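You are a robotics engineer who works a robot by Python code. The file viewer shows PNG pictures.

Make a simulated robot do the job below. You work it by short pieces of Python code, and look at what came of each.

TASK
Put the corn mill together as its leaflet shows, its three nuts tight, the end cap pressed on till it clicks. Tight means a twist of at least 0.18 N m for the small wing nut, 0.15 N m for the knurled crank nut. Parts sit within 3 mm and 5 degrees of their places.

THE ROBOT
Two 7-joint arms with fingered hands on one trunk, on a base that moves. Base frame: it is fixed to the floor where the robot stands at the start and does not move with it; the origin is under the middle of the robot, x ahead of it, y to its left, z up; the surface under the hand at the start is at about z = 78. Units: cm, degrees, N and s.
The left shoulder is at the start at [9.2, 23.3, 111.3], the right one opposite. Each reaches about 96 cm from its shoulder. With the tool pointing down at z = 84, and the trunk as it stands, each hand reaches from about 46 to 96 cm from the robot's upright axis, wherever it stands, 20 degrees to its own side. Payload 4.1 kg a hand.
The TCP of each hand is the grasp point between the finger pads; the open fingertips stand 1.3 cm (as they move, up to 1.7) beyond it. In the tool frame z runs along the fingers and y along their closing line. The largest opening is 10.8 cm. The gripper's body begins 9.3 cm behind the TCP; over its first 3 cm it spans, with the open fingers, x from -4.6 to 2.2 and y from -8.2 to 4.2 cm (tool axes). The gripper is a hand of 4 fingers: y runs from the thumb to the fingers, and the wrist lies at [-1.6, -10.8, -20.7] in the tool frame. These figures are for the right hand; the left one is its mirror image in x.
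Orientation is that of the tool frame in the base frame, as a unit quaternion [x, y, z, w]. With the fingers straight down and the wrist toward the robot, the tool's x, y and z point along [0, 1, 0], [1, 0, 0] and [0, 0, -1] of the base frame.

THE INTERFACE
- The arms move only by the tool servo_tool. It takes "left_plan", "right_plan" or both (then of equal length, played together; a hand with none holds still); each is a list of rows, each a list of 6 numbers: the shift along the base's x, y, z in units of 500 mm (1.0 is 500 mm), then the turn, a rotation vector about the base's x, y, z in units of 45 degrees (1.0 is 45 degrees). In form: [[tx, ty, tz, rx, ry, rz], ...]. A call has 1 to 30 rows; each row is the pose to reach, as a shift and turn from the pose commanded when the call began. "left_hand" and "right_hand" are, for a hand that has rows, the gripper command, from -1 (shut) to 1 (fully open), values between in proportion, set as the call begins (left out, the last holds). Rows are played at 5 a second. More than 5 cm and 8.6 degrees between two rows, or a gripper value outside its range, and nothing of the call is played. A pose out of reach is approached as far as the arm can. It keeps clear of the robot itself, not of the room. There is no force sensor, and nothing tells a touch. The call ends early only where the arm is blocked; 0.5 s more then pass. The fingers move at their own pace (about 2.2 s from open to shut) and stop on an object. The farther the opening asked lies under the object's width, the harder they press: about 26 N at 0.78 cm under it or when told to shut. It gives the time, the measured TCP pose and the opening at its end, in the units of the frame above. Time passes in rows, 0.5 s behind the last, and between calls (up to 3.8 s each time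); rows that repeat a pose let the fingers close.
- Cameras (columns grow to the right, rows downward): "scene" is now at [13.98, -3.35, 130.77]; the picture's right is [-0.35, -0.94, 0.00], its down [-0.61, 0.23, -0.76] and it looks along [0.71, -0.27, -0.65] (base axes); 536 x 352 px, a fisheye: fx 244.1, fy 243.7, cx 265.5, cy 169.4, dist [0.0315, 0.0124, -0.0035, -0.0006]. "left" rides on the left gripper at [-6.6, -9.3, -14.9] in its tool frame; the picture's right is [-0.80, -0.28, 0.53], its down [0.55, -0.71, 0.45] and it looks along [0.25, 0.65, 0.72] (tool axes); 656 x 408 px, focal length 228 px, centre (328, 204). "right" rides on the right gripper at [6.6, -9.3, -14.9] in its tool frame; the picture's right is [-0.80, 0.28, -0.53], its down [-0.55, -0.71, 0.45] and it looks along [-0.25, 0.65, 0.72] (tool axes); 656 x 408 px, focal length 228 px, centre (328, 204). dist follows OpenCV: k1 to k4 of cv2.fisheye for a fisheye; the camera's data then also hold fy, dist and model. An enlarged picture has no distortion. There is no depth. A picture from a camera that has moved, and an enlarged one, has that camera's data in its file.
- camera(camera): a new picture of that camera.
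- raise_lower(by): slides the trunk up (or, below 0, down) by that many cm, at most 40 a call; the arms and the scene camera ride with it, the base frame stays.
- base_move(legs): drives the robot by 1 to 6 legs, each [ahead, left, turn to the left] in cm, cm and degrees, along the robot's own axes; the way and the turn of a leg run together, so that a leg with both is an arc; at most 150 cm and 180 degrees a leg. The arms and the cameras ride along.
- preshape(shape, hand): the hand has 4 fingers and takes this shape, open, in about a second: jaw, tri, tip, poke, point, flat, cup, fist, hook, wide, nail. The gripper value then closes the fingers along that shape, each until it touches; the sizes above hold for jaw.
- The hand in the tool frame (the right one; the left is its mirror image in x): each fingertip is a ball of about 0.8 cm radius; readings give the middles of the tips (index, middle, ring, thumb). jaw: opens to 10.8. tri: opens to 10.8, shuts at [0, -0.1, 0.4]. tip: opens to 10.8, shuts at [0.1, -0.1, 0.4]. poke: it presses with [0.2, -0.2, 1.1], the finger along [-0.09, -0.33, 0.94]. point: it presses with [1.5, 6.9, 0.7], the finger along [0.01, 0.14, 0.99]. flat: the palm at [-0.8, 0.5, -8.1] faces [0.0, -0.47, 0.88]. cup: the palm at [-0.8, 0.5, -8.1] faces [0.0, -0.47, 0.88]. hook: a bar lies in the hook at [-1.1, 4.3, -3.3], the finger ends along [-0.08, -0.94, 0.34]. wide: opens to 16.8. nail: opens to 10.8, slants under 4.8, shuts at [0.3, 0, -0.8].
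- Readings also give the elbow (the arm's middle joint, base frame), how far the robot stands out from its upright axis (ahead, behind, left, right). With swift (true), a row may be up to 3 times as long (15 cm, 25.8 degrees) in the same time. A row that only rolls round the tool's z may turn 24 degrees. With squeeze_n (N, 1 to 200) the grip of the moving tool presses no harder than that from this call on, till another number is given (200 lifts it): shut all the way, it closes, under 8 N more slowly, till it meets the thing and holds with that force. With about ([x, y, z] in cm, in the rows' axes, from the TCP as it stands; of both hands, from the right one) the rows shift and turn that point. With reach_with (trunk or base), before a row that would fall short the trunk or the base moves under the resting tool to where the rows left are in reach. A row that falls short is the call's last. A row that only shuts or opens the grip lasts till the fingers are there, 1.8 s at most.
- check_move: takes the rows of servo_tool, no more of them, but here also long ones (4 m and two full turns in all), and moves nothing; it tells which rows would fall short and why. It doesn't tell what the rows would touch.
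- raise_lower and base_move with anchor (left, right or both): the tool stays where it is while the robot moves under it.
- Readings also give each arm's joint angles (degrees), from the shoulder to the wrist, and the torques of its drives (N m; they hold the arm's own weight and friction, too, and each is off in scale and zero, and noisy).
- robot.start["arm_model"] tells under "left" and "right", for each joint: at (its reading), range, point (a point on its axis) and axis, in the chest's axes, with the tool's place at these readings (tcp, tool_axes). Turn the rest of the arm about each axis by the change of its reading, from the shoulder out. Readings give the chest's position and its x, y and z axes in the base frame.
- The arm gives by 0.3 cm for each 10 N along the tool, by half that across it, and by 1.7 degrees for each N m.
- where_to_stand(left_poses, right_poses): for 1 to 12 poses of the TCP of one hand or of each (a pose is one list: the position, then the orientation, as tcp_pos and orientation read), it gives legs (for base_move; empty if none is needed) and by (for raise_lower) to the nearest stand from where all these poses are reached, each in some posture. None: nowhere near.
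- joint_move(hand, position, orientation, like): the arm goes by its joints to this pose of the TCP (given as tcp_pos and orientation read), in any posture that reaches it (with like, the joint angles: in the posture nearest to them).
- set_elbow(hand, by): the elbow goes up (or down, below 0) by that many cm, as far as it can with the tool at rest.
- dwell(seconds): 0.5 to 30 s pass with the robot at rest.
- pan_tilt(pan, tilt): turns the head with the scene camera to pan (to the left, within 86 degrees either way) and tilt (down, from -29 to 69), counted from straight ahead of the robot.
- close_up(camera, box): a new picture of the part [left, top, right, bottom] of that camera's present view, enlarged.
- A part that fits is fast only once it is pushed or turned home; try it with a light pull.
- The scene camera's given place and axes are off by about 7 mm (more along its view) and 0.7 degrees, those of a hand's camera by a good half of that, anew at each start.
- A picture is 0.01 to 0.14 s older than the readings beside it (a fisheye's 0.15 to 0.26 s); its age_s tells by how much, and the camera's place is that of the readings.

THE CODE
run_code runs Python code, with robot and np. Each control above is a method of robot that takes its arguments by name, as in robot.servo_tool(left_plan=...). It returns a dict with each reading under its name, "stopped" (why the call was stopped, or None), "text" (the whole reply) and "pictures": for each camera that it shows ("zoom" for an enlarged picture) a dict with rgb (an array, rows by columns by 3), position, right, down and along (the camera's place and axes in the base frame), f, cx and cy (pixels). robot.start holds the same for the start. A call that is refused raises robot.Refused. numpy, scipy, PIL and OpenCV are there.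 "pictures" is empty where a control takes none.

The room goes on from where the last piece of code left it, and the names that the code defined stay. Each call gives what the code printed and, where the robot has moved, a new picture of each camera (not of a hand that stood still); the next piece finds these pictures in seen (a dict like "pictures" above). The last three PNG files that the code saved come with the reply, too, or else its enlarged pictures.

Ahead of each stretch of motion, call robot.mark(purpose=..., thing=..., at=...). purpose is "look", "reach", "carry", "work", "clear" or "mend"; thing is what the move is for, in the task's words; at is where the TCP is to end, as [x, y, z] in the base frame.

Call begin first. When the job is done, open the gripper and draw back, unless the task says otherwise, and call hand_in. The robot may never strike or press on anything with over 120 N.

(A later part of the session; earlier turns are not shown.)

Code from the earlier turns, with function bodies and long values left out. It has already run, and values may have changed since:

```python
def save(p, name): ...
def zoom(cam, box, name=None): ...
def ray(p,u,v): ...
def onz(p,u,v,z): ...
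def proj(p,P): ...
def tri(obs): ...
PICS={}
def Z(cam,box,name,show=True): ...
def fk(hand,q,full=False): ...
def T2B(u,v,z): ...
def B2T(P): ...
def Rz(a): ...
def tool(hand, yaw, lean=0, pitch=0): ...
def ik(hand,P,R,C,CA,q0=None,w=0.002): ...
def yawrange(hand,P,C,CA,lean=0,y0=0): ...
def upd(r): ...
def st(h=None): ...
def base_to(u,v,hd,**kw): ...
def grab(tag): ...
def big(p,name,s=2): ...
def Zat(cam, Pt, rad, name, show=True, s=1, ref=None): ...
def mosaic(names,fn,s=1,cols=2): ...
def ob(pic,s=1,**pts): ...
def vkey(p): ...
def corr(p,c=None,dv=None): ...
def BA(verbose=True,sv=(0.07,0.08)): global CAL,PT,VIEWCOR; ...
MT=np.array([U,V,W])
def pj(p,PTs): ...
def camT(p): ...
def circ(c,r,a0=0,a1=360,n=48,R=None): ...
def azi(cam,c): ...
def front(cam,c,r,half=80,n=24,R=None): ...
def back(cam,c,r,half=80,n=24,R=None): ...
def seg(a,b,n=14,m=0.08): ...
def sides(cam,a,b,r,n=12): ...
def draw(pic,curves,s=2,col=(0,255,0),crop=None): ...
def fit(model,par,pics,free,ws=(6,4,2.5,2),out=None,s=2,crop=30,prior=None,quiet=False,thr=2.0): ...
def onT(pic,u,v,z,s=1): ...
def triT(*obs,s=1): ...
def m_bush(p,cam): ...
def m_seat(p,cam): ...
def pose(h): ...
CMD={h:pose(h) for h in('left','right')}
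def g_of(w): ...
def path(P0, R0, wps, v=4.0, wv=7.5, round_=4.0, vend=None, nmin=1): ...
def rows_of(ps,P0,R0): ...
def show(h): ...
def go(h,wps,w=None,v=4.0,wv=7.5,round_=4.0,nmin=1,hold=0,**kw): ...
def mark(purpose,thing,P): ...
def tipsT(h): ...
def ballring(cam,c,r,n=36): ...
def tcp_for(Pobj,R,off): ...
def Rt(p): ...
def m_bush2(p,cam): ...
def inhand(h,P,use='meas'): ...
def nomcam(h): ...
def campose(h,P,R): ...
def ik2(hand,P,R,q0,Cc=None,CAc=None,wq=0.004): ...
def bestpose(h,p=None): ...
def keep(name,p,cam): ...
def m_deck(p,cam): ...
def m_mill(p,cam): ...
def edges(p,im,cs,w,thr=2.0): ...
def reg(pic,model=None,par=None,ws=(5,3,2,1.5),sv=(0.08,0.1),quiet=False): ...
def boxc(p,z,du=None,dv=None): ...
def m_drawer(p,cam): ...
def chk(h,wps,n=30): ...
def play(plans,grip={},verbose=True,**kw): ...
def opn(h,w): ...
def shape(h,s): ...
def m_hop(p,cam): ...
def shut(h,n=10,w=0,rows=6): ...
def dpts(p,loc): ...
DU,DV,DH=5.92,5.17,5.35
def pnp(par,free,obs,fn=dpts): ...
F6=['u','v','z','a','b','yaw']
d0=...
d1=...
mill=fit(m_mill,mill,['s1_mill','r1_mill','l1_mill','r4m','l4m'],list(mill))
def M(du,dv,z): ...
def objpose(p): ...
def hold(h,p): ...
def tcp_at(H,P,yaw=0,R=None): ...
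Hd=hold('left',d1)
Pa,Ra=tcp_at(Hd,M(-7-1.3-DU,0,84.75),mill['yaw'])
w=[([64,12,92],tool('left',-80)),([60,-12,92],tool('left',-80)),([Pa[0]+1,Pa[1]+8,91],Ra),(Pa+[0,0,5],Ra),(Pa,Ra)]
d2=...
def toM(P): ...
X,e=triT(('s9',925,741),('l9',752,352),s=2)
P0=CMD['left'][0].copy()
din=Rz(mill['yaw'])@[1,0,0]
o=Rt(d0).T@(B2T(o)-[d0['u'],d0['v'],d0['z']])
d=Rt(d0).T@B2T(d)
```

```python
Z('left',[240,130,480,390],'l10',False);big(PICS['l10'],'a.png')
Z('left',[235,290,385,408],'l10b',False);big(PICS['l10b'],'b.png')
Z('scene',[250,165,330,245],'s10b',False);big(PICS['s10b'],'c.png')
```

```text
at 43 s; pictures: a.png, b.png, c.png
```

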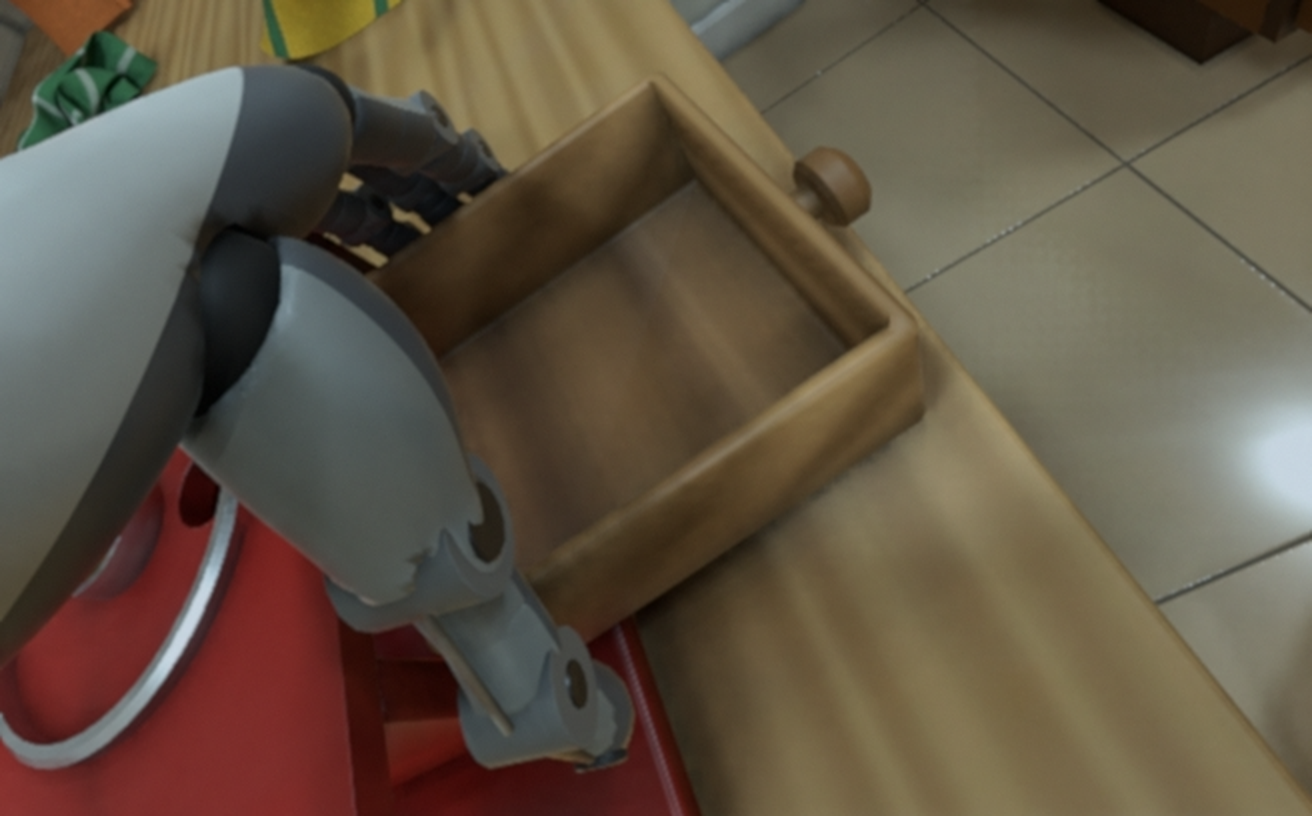

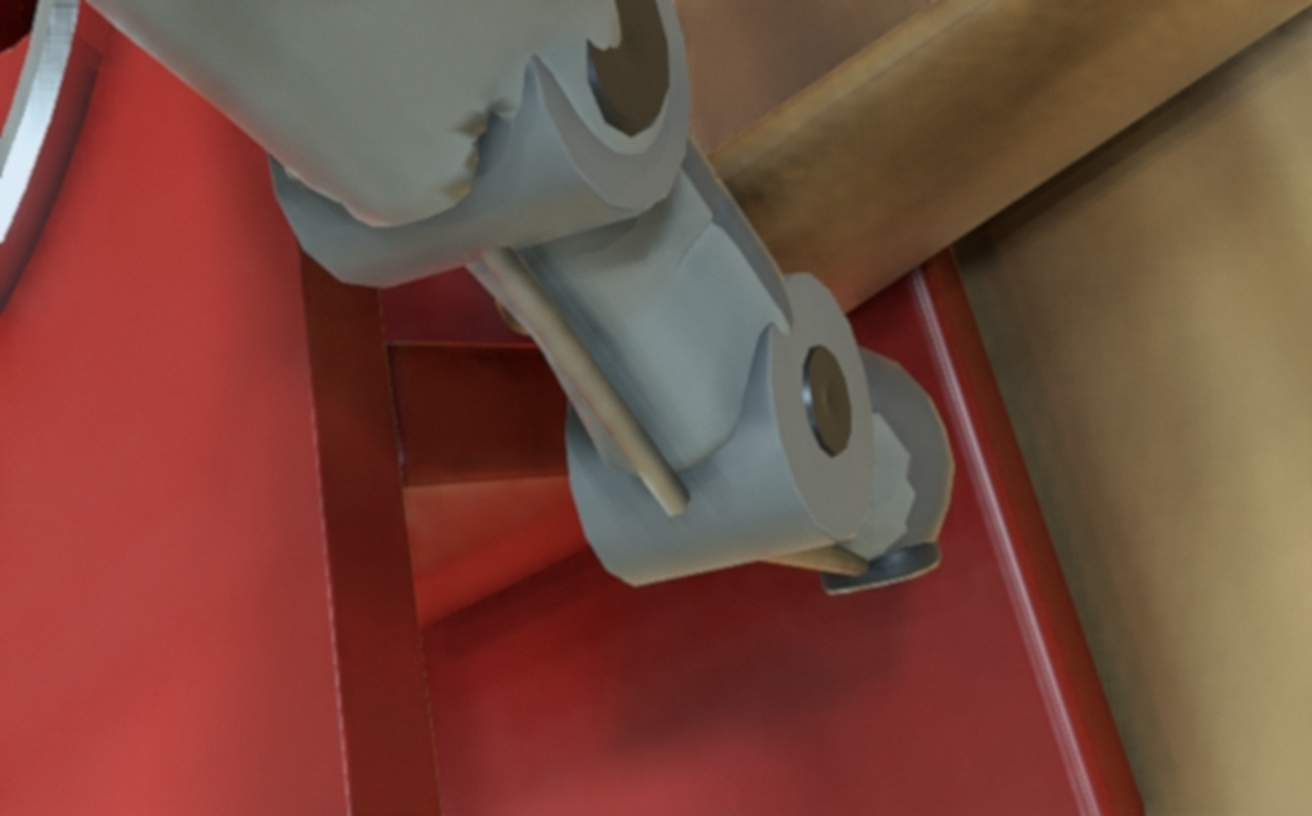

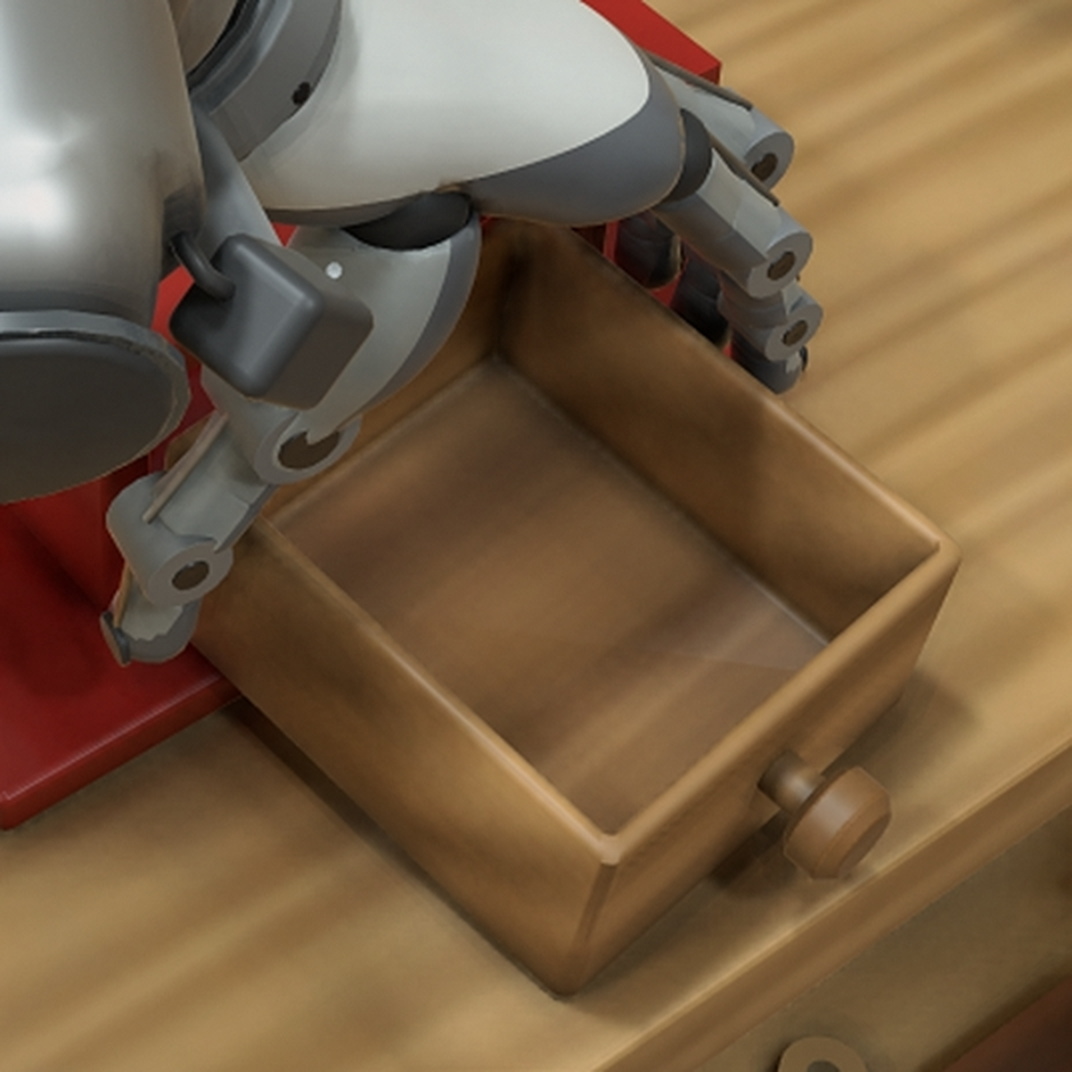

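```python
reg('s10');reg('l10')
d3=pnp(dict(u=50,v=-43.8,z=84,a=0,b=-6,yaw=8),F6,[('l10',[-DU,-DV,0],(657,73),2),('l10',[-DU,DV,0],(915,322),2),('l10',[-DU,DV,-DH],(923,418),2),('s10b',[-DU,DV,0],(611,858),2),('s10b',[-DU,-DV,0],(962,553),2),('s10b',[-DU,DV,-DH],(565,997),2),('s10b',[DU,DV,0],(163,445),2),('s10b',[DU,-DV,0],(540,205),2)])
for loc in([DU,DV,0],[DU,-DV,0],[DU,DV,-DH],[DU,-DV,-DH],[-DU,DV,-DH],[-DU,-DV,-DH]): print(loc,toM(dpts(d3,[loc])[0]))
def onM(pic,u,v,axis,val,s=1):
    o,d=ray(corr(pic),u/s,v/s);o=toM(B2T(o));d=Rz(mill['yaw']).T@B2T(d);return o+d*(val-o[axis])/d[axis]
print('deck top edge',onM('l10b',320,500,0,-7,2),'under',onM('l10b',410,540,0,-7,2),'wall in',onM('l10b',388,344,0,-7,2),'wall out',onM('l10b',404,487,0,-7,2))
print('deck r9',onM('r9',1071,414,0,-7,2),onM('r9',1085,428,0,-7,2),onM('r9',457,417,0,-7,2),onM('r9',477,429,0,-7,2),'wall',onM('r9',950,430,0,-7,2),onM('r9',1046,498,0,-7,2))
print('base plate edge',onM('l10b',960,440,2,79.1,2),onM('l10b',1140,810,0,-9.5,2))
def wire(p):
    K=[[i*DU,j*DV,k*DH] for k in(0,-1) for i,j in((-1,1),(-1,-1),(1,-1),(1,1))];K=dpts(p,K)
    return [seg(K[i],K[(i+1)%4],20,0) for i in range(4)]+[seg(K[i+4],K[(i+1)%4+4],20,0) for i in range(4)]+[seg(K[i],K[i+4],10,0) for i in range(4)]
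mosaic([draw('r9',wire(d2),1),draw('l9',wire(d2),1),draw('s9',wire(d2),1),draw('s10b',wire(d3),1)],'a.png')
```

```text
reg ['s10'] [-0.23  0.02 -0.05 -0.02  0.01  0.01] med 0.18
reg ['l10'] [-0.01  0.08 -0.04 -0.   -0.02 -0.  ] med 0.23
{'u': 50.81, 'v': -43.99, 'z': 83.71, 'a': 0.68, 'b': -6.16, 'yaw': 7.53} res [ 0.5 -1.5 -2.   1.9  1.  -2.1 -0.6 -0.5  1.9  1.4 -1.   2.5  3.6 -0.7 -4.8 -2. ]
[5.92, 5.17, 0] [-7.65  5.57 84.34]
[5.92, -5.17, 0] [-6.46 -4.7  84.36]
[5.92, 5.17, -5.35] [-7.07  5.62 79.02]
[5.92, -5.17, -5.35] [-5.88 -4.65 79.04]
[-5.92, 5.17, -5.35] [-18.76   4.27  77.74]
[-5.92, -5.17, -5.35] [-17.58  -6.    77.77]
deck top edge [-7.    6.79 86.25] under [-7.    7.14 85.25] wall in [-7.    5.6  85.22] wall out [-7.    6.75 85.24]
deck r9 [-7.   -9.54 86.21] [-7.   -9.5  85.22] [-7.    9.25 86.34] [-7.    9.49 85.38] wall [-7.   -5.59 85.12] [-7.   -5.67 79.25]
base plate edge [-9.34  7.36 79.1 ] [-9.5  10.73 78.13]
at 43 s; pictures: a.png
```

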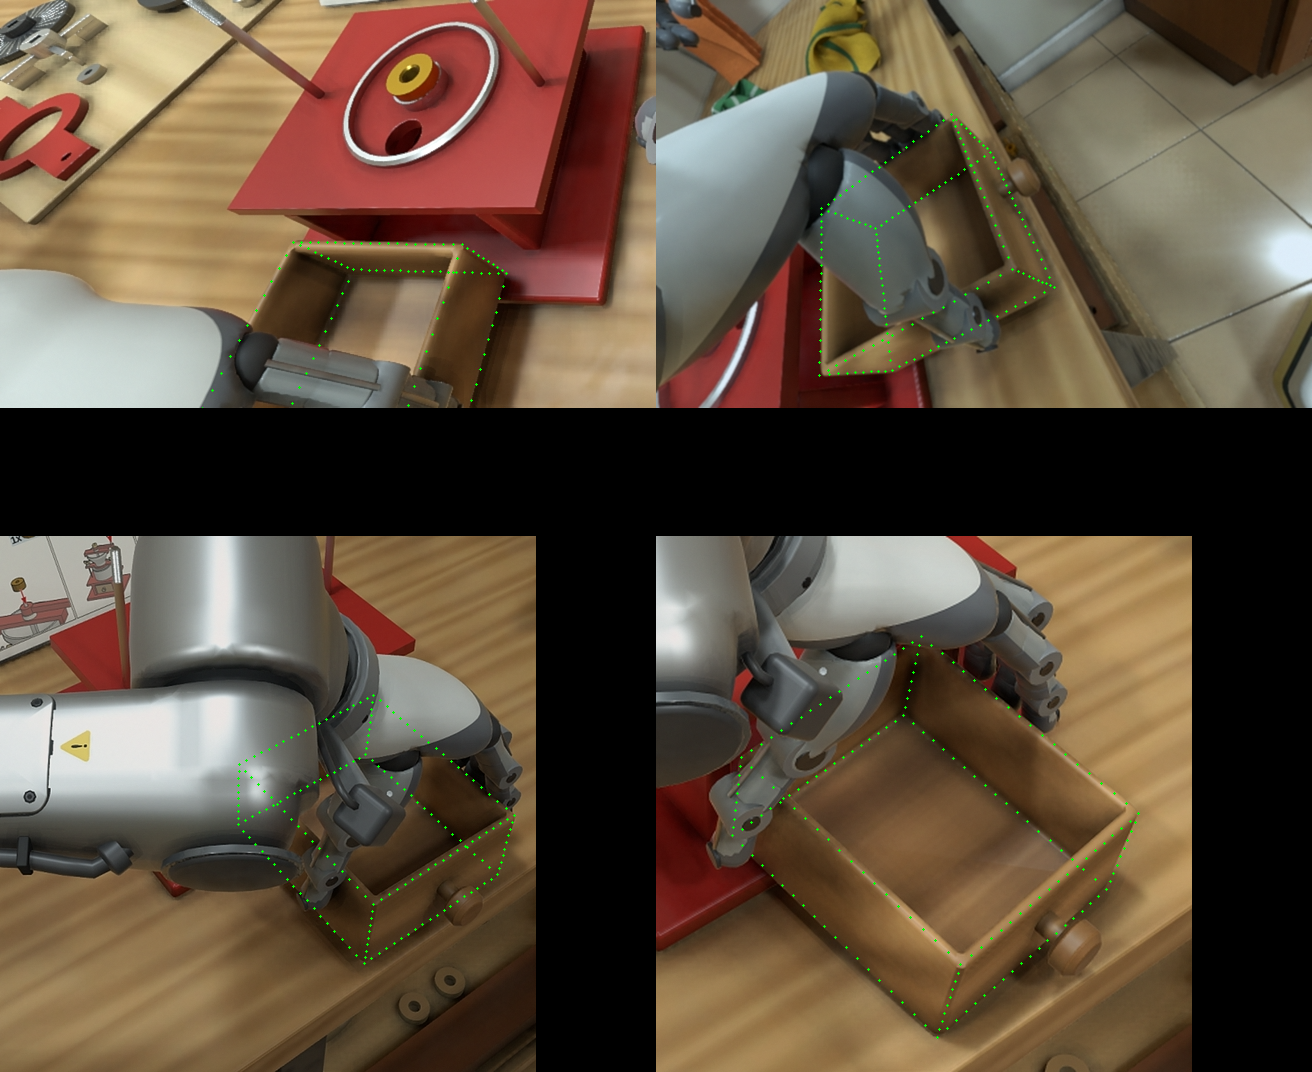

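```python
def m_rbox(p,cam):
    r=p['r'];du,dv,H=p['du']-r,p['dv']-r,p['H'];R=Rt(p);c=np.array([p['u'],p['v'],p['z']]);cl=R.T@(cam-c)
    lo=np.array([-du,-dv,-H+r]);hi=np.array([du,dv,-r]);mid=(lo+hi)/2;out=[]
    cl0=p.setdefault('_c',{}).setdefault(tuple(cam.round(1)),cl)
    for ax in range(3):
        j,k=[i for i in range(3) if i!=ax]
        for sj in(0,1):
            for sk in(0,1):
                vj=(cl0[j]>hi[j]+r) if sj else (cl0[j]<lo[j]-r);vk=(cl0[k]>hi[k]+r) if sk else (cl0[k]<lo[k]-r)
                key=(tuple(cam.round(1)),ax,sj,sk);sil=p['_c'].setdefault(key,vj!=vk)
                if not sil: continue
                a=lo.copy();a[j]=(hi if sj else lo)[j];a[k]=(hi if sk else lo)[k];b=a.copy();b[ax]=hi[ax]
                d=np.cross(b-a,a-cl);d/=np.linalg.norm(d);d*=np.sign(d@((a+b)/2-mid))
                out.append(c+seg(a+r*d,b+r*d,20,.04)@R.T)
    return out
e9=fit(m_rbox,dict(d2,du=6.0,dv=5.3,H=5.5,r=.2,z=d2['z']+.05,_c={}),['r9','l9','s9'],F6+['du','dv','H'],ws=(5,3,2),out='a.png',s=1)
e10=fit(m_rbox,dict(d3,du=6.0,dv=5.3,H=5.5,r=.2,z=d3['z']+.05,_c={}),['s10b','l10','r10'],F6+['du','dv','H'],ws=(6,4,3,2),out='b.png',s=1)
for e in(e9,e10):
    for loc in([1,1,0],[1,-1,0],[1,1,-1],[1,-1,-1],[-1,1,-1],[-1,-1,-1]): print(loc,toM(dpts(e,[np.array(loc)*[e['du'],e['dv'],e['H']]])[0]))
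```

```text
{'u': 49.49, 'v': -43.76, 'z': 84.91, 'a': 1.67, 'b': 1.76, 'yaw': 0.52, 'du': 6.04, 'dv': 5.24, 'H': 5.38} med px 0.41
{'u': 50.64, 'v': -43.91, 'z': 83.8, 'a': 0.83, 'b': -9.54, 'yaw': 8.05, 'du': 5.99, 'dv': 5.3, 'H': 5.47} med px 0.49
[1, 1, 0] [-8.13  5.21 84.88]
[1, -1, 0] [-8.22 -5.28 84.57]
[1, 1, -1] [-8.29  5.37 79.51]
[1, -1, -1] [-8.38 -5.12 79.2 ]
[-1, 1, -1] [-20.37   5.46  79.87]
[-1, -1, -1] [-20.46  -5.02  79.57]
[1, 1, 0] [-7.86  5.85 84.74]
[1, -1, 0] [-6.55 -4.68 84.84]
[1, 1, -1] [-6.95  5.91 79.34]
[1, -1, -1] [-5.64 -4.61 79.44]
[-1, 1, -1] [-18.67   4.43  77.36]
[-1, -1, -1] [-17.35  -6.09  77.45]
at 43 s; pictures: a.png, b.png
```

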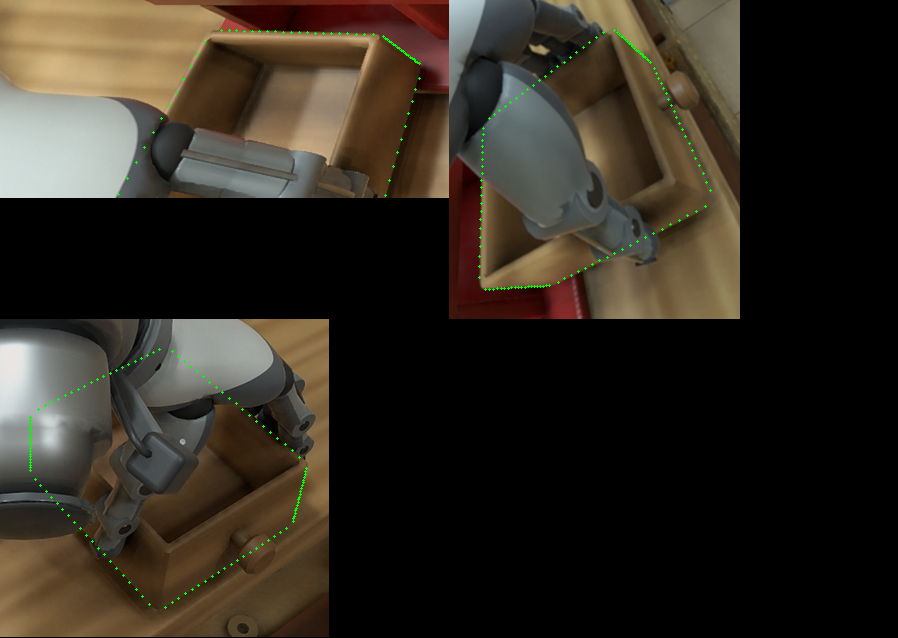

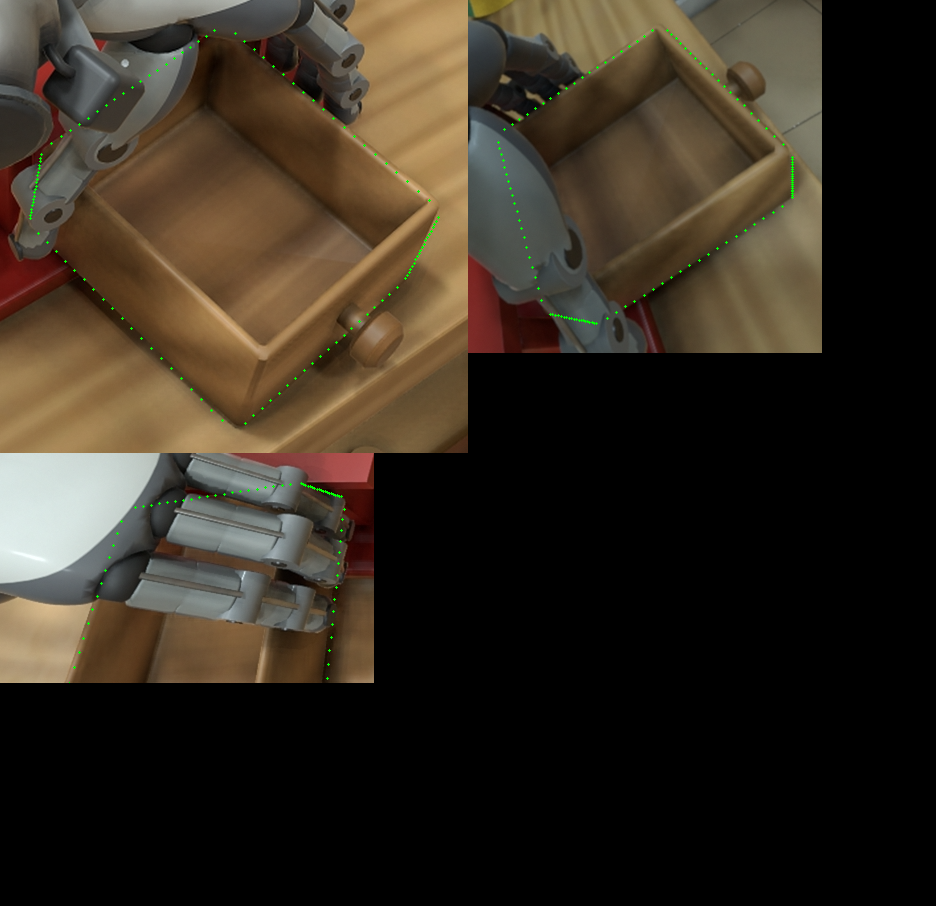

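```python
DU,DV,DH=6.0,5.3,5.5
d3=dict(u=50.72,v=-43.95,z=83.8,a=0.7,b=-7.4,yaw=7.8)
Pc,Rc=objpose(d3)
Hd=(np.array([3.3,0.0,-1.9]),(tool('left',-90)).T@MT.T)
Pg,Rg=tcp_at(Hd,Pc,R=Rc);print(Pg,toM(Pg))
mark('mend','drawer',Pg)
go('left',[(Pg,Rg)],v=2,wv=3)
shut('left',22,rows=8)
Z('left',[220,150,480,400],'l11',False);Z('scene',[250,165,330,245],'s11',False);Z('right',[30,230,310,408],'r11',False)
big(PICS['l11'],'a.png');big(PICS['r11'],'b.png')
```

```text
[ 47.72 -44.37  81.49] [-15.99  -0.57  81.49]
left t 44.9 T [ 47.69 -44.45  81.6 ] err [-0.04 -0.07  0.11] [-0.14 -0.16 -0.05] w 12.87 tips [[-0.98, 7.23, -0.16], [0.88, 7.21, -0.07], [2.66, 7.19, -0.67], [0.88, -7.03, -0.36]] q [76.5, 10.5, -80.7, 107.1, 41.0, -66.6, 48.5]
left t 47.6 T [ 47.6  -44.33  81.82] err [-0.12  0.05  0.33] [-0.05 -0.02 -0.16] w 10.2 tips [[-0.92, 6.68, 0.2], [0.97, 5.88, 0.49], [2.67, 5.8, 0.0], [0.84, -6.2, 0.13]] q [76.7, 10.5, -80.5, 107.1, 41.4, -66.6, 48.3]
at 48 s; pictures: scene, left, a.png, b.png
```

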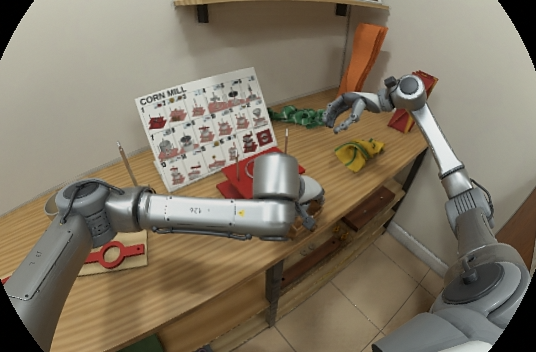

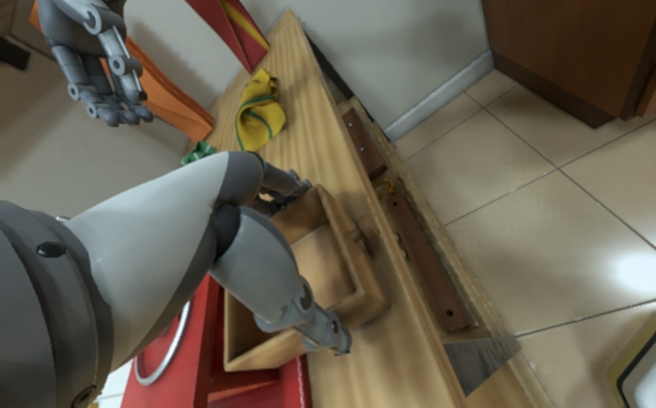

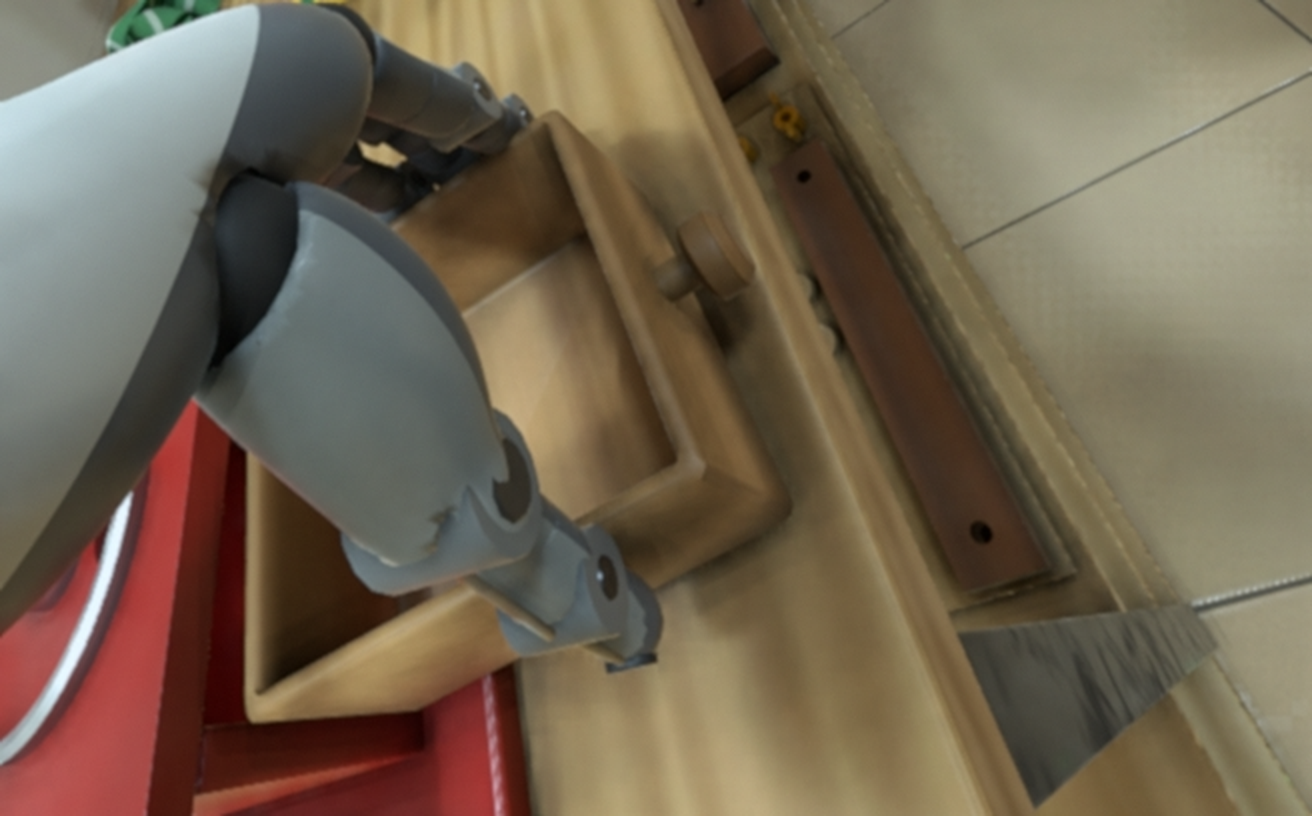

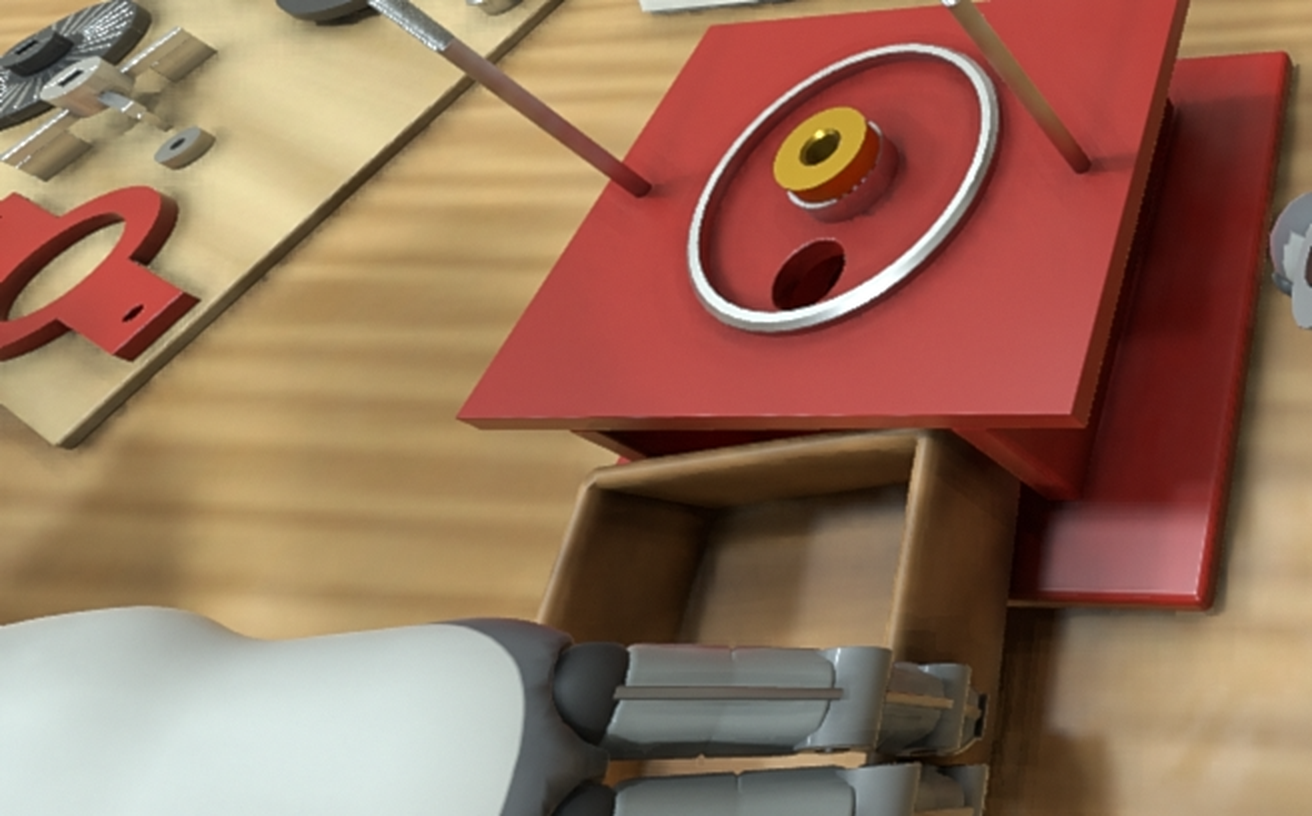

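```python
reg('r11');reg('l11')
k=[5.92/6.0,5.2/5.3,5.4/5.5]
d4=pnp(dict(d3),F6,[('l11',[-5.92,-5.2,-.05],(556,111),2),('l11',[-5.92,5.2,-.05],(703,468),2),('l11',[5.92,5.2,-.05],(247,720),2),('l11',[-5.92,5.2,-5.45],(794,508),2),('r11',[5.92,5.2,-.05],(590,471),2),('r11',[5.92,-5.2,-.05],(928,425),2),('l11',[5.92,5.2,-5.45],(417,711),2)])
for loc in([1,1,0],[1,-1,0],[1,1,-1],[1,-1,-1],[-1,1,-1]): print(loc,toM(dpts(d4,[np.array(loc)*[DU,DV,DH]])[0]))
Hd=hold('left',d4);print(Hd[0])
yw=2.5
Pa,Ra=tcp_at(Hd,M(-7.2,-0.12,84.85)-Rz(mill['yaw']+yw)@[DU,0,0],mill['yaw']+yw);print(Pa-CMD['left'][0])
mark('mend','drawer',Pa)
go('left',[(Pa,Ra)],v=.7,wv=2.5)
Z('left',[200,290,330,408],'l12',False);Z('right',[120,290,270,400],'r12',False)
big(PICS['l12'],'a.png');big(PICS['r12'],'b.png')
```

```text
reg ['r11'] [ 0.1   0.   -0.02  0.09 -0.    0.01] med 0.23
reg ['l11'] [ 0.02  0.1  -0.01 -0.01 -0.01 -0.04] med 0.27
{'u': 50.61, 'v': -44.08, 'z': 83.91, 'a': 1.15, 'b': -8.62, 'yaw': 8.23} res [-1.  -1.6  1.3  0.6  0.2  0.3  1.5  1.5 -1.6  0.7  2.9 -2.7 -0.7 -1.4]
[1, 1, 0] [-7.9   5.69 84.81]
[1, -1, 0] [-6.54 -4.82 84.83]
[1, 1, -1] [-7.07  5.79 79.37]
[1, -1, -1] [-5.71 -4.72 79.39]
[-1, 1, -1] [-18.84   4.27  77.56]
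[ 3.18  0.11 -2.03]
[-0.44  0.17  1.4 ]
left t 49.3 T [ 47.34 -44.27  83.08] err [ 0.06 -0.07  0.19] [ 0.22 -0.11  0.19] w 10.21 tips [[-0.93, 6.47, 0.25], [0.89, 5.77, 0.44], [2.67, 5.8, 0.0], [0.84, -6.2, 0.13]] q [77.6, 13.2, -76.9, 106.4, 53.5, -59.9, 41.6]
at 49 s; pictures: scene, left, a.png, b.png
```

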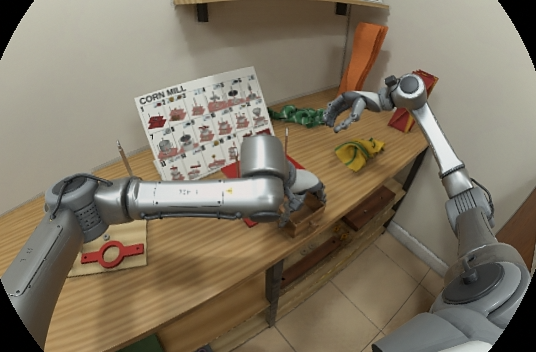

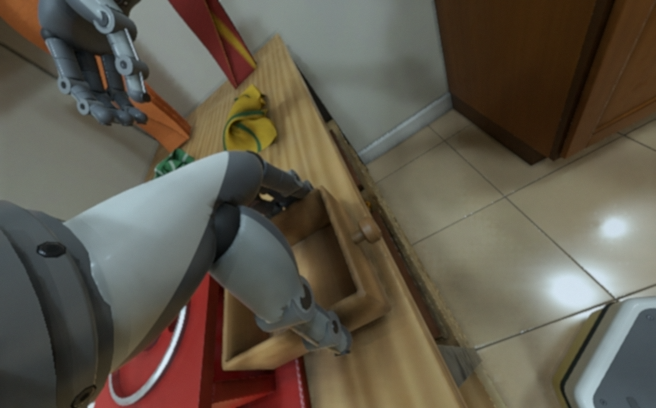

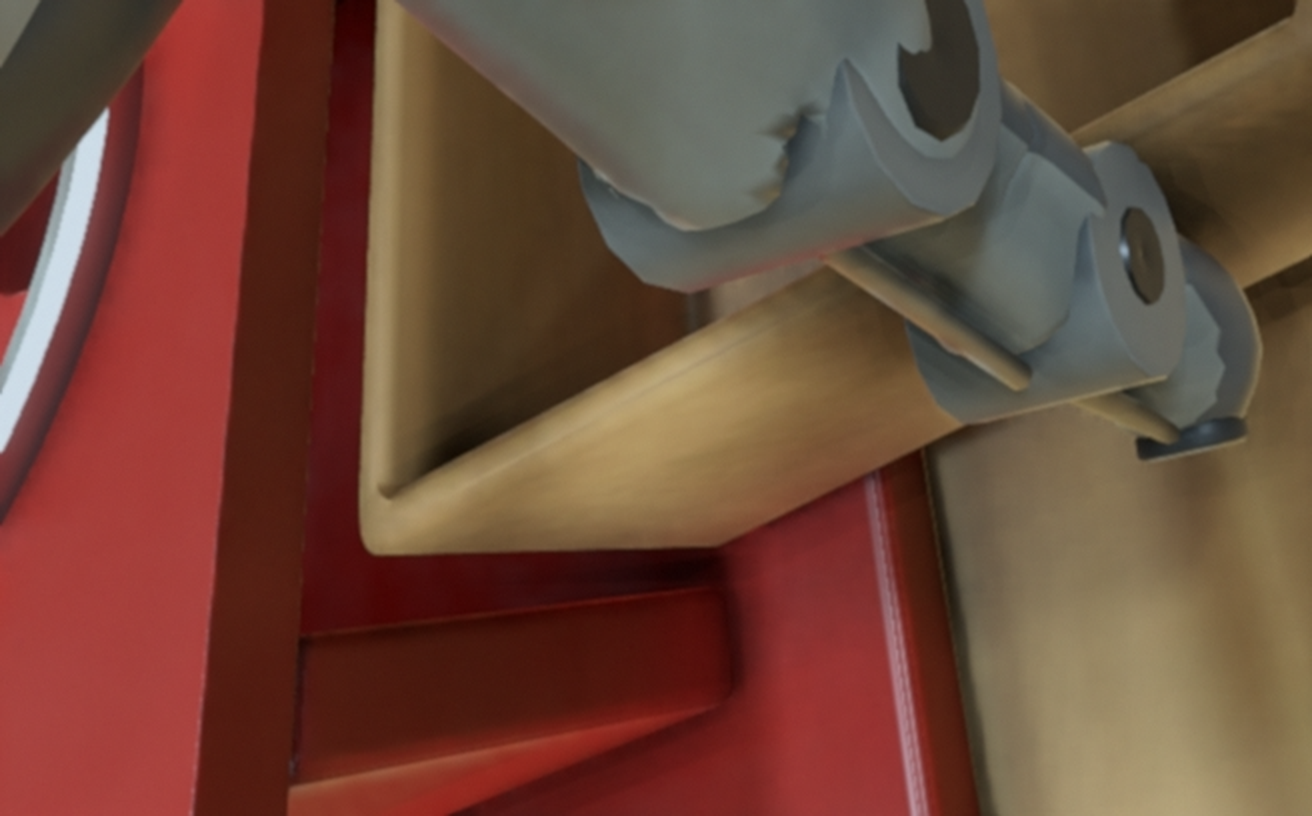

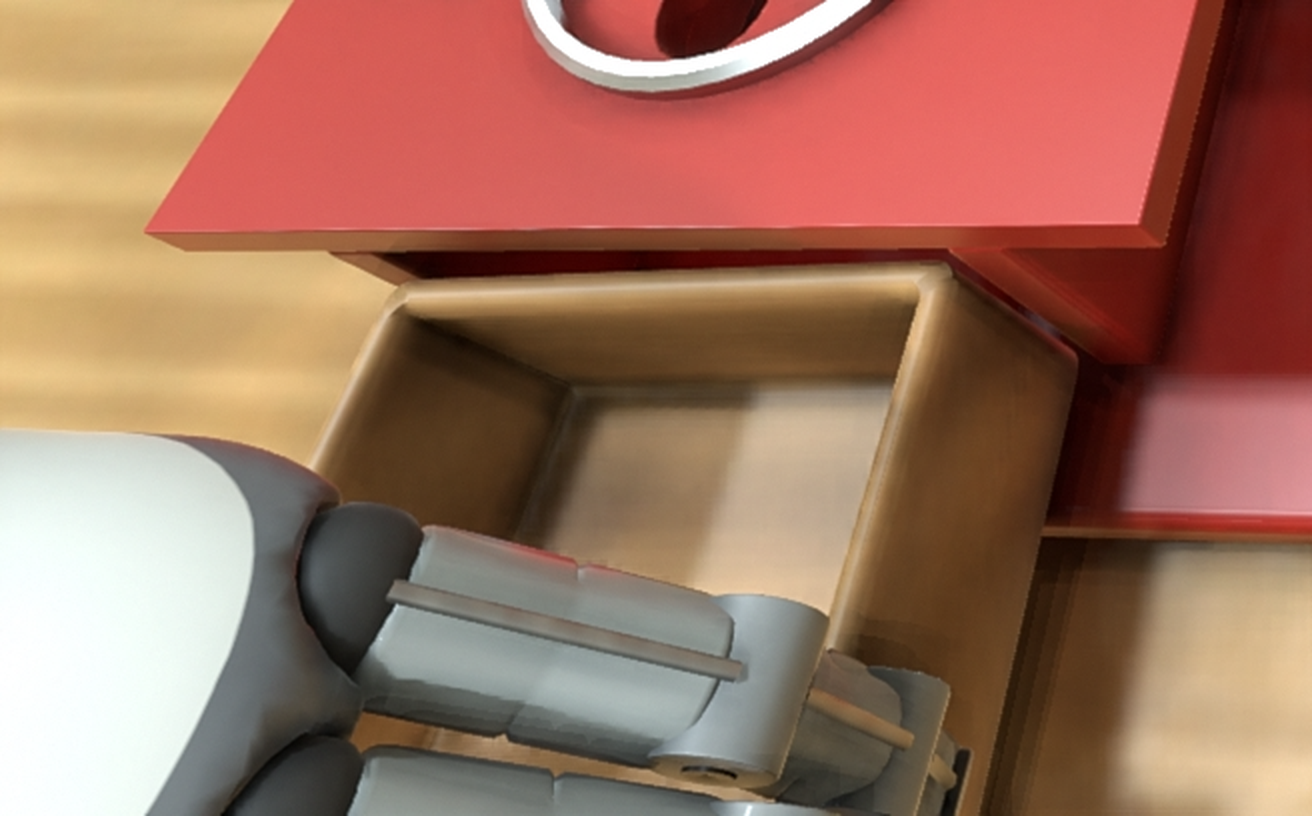

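```python
Z('left',[100,150,480,408],'l12m',False);Z('right',[30,230,310,408],'r12m',False)
def m_bay(p,cam):
    o=[seg(M(-7,5.6,79.3),M(-7,5.6,85.2)),seg(M(-7,6.75,79.3),M(-7,6.75,85.2)),seg(M(-7,9.5,85.22),M(-7,-9.5,85.22),30),seg(M(-7,-5.6,79.3),M(-7,-5.6,85.2))]
    return o+m_mill(p,cam)
reg(['r12m','r12'],m_bay);reg(['l12m','l12'],m_bay)
d5=pnp(dict(d4),F6,[('l12',[5.92,5.2,-.05],(365,550),2),('l12',[5.92,5.2,-5.45],(722,545),2),('r12',[5.92,5.2,-.05],(400,284),2),('r12',[5.92,-5.2,-.05],(947,264),2),('r12',[5.92,-5.2,-5.45],(1078,353),2)])
e=fit(m_rbox,dict(d5,du=DU,dv=DV,H=DH,r=.2,_c={}),['r12','l12','l12m'],F6,ws=(6,4,3,2))
for d in(d5,e):
  for loc in([1,1,0],[1,-1,0],[1,1,-1],[1,-1,-1],[-1,1,-1]): print(loc,toM(dpts(d,[np.array(loc)*[DU,DV,DH]])[0]))
mosaic([draw(n,m_rbox(e,camT(corr(n)))+m_bay(mill,camT(corr(n))),2) for n in('r12','l12')],'a.png',cols=1)
```

```text
reg ['r12m', 'r12'] [ 0.11 -0.   -0.02  0.05  0.    0.05] med 0.24
reg ['l12m', 'l12'] [ 0.05  0.01 -0.09 -0.04 -0.18 -0.31] med 0.24
{'u': 50.54, 'v': -44.23, 'z': 84.68, 'a': 1.5, 'b': -1.04, 'yaw': 3.42} res [-0.3  2.4 -1.5 -1.  -1.6  1.8  1.7 -0.4  3.1  1.7]
{'u': 50.58, 'v': -44.3, 'z': 84.7, 'a': 1.99, 'b': -0.92, 'yaw': 3.31} med px 0.22
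[1, 1, 0] [-7.41  5.08 84.93]
[1, -1, 0] [-6.95 -5.51 84.66]
[1, 1, -1] [-7.3   5.22 79.43]
[1, -1, -1] [-6.84 -5.37 79.17]
[-1, 1, -1] [-19.29   4.7   79.19]
[1, 1, 0] [-7.36  4.99 84.99]
[1, -1, 0] [-6.92 -5.59 84.63]
[1, 1, -1] [-7.27  5.18 79.49]
[1, -1, -1] [-6.82 -5.4  79.13]
[-1, 1, -1] [-19.25   4.69  79.27]
at 49 s; pictures: a.png
```

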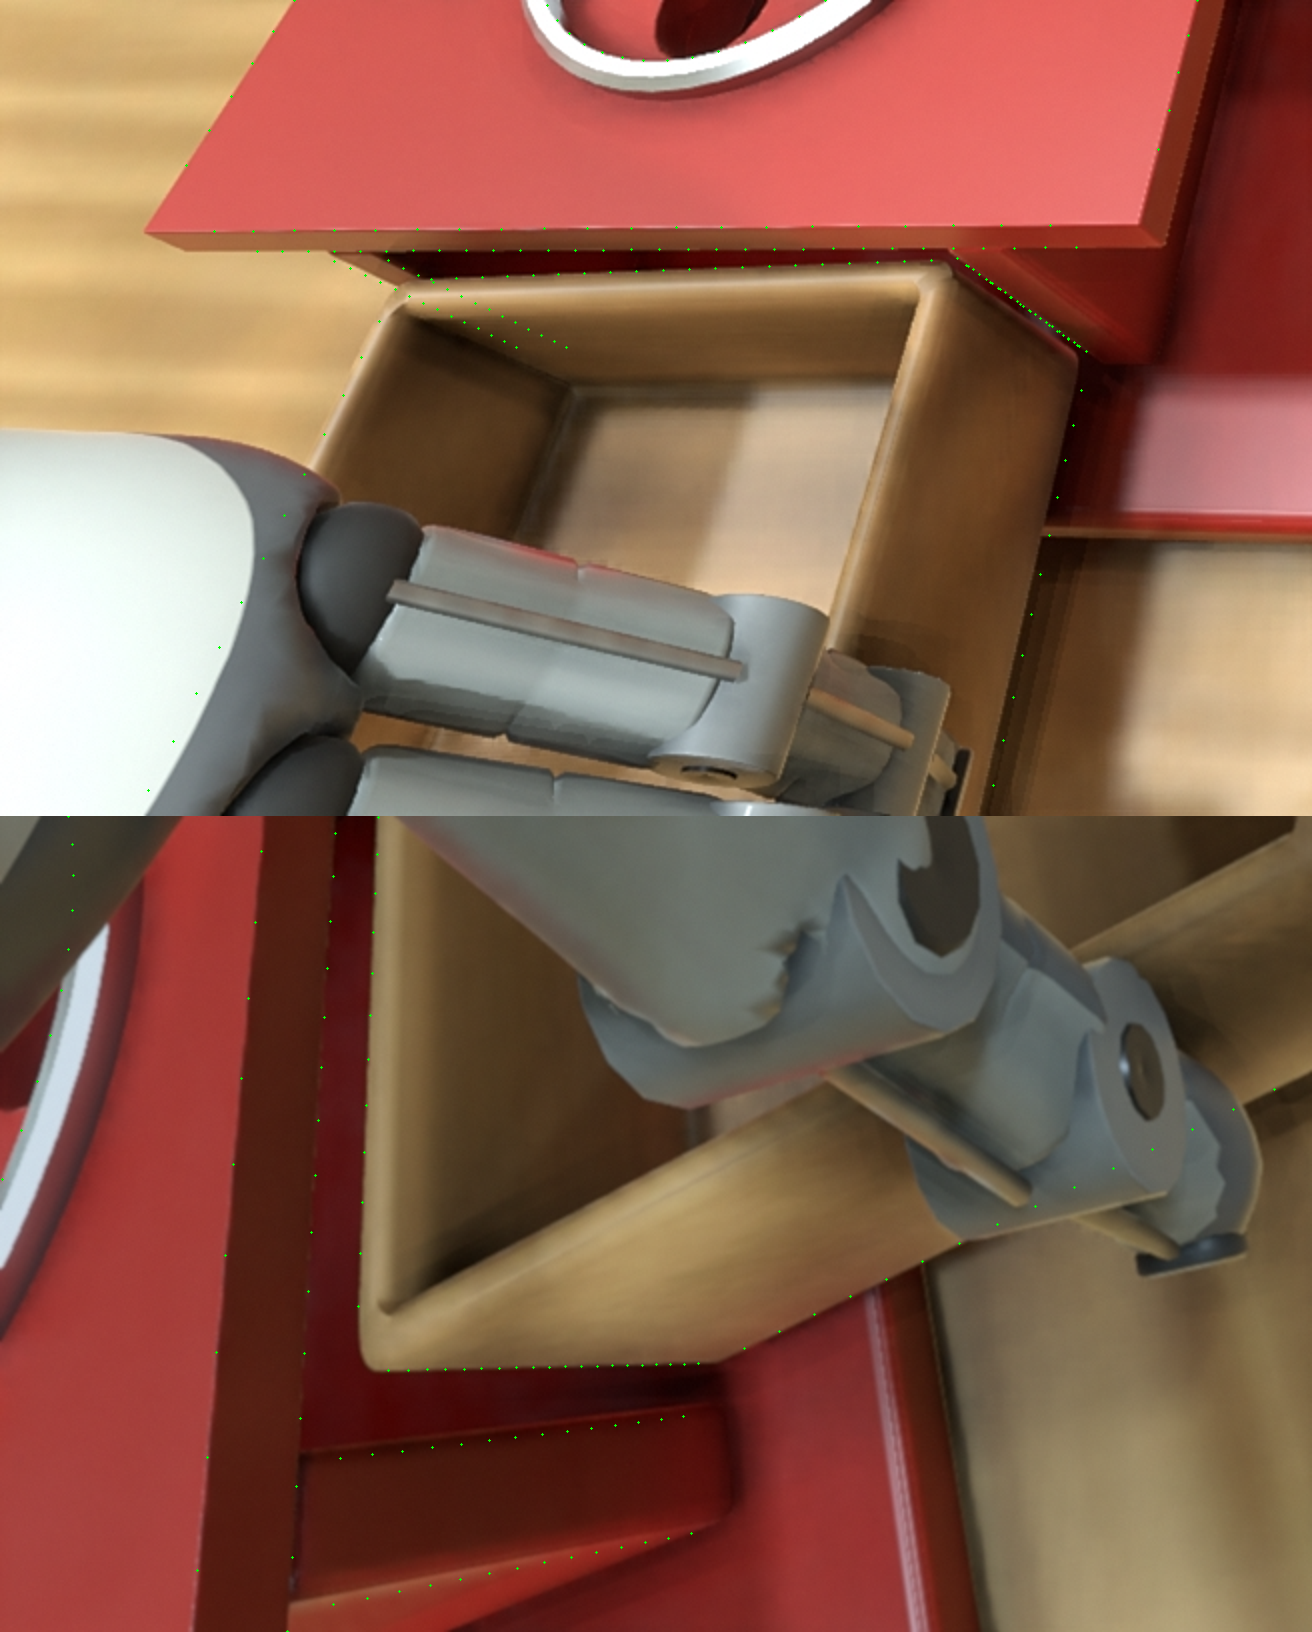

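```python
d5=dict(u=50.56,v=-44.27,z=84.69,a=1.8,b=-0.95,yaw=3.35)
Hd=hold('left',d5)
Pa,Ra=tcp_at(Hd,M(-7.2-DU,-0.05,84.8),mill['yaw']);Pb_,_=tcp_at(Hd,M(-5.6-DU,-0.05,84.8),mill['yaw']);print(Pa-CMD['left'][0])
mark('mend','drawer',Pb_)
go('left',[(Pa,Ra),(Pb_,Ra)],v=.6,wv=1.5,round_=.1)
Z('left',[200,290,330,408],'l13',False);Z('right',[120,290,270,400],'r13',False);mosaic(['l13','r13'],'a.png')
```

```text
[-0.08  0.55  0.16]
left t 51.2 T [ 48.83 -43.74  83.26] err [ 0.03 -0.11  0.2 ] [-0.64  0.1  -0.29] w 10.14 tips [[-0.95, 5.9, 0.4], [0.87, 5.73, 0.44], [2.65, 5.71, 0.04], [0.62, -6.06, 0.14]] q [76.3, 15.9, -75.9, 106.3, 56.1, -55.4, 35.8]
at 51 s; pictures: scene, left, a.png
```

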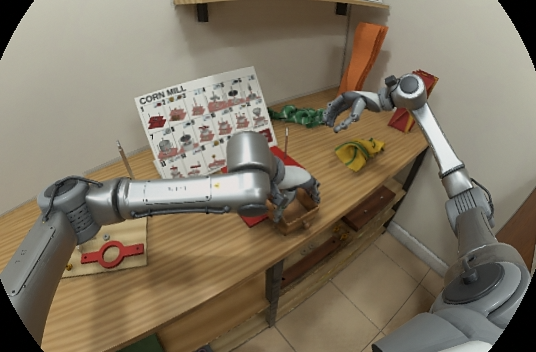

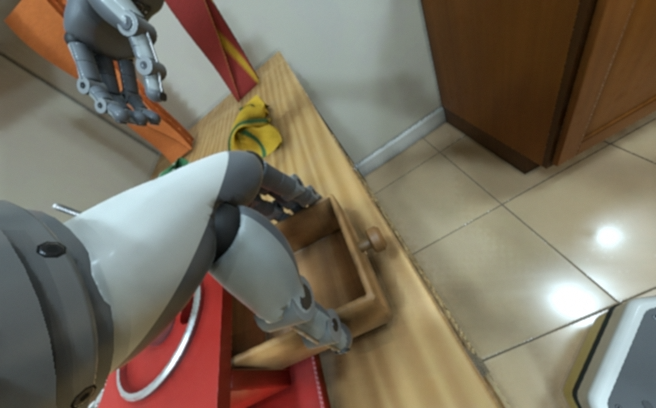

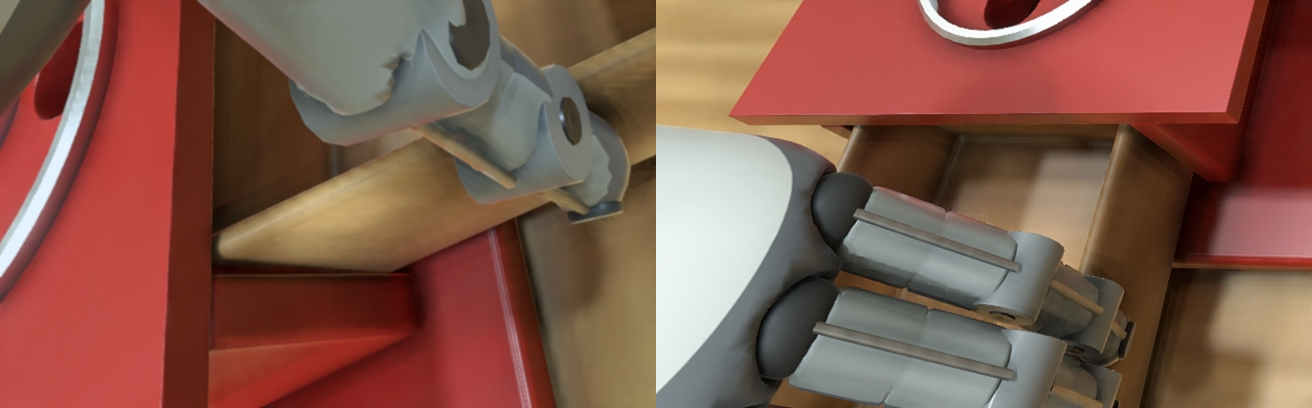

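```python
Z('left',[190,160,430,408],'l13m',False);Z('scene',[250,165,330,245],'s13',False);Z('right',[30,230,310,408],'r13m',False)
reg(['l13m','l13'],m_bay);reg(['r13m','r13'],m_bay)
big(PICS['l13m'],'a.png');big(PICS['l13'],'b.png');big(PICS['r13'],'c.png')
```

```text
reg ['l13m', 'l13'] [-0.25  0.01  0.05  0.03  0.26 -0.02] med 0.24
reg ['r13m', 'r13'] [ 0.13  0.02 -0.02 -0.02 -0.    0.12] med 0.23
at 51 s; pictures: a.png, b.png, c.png
```

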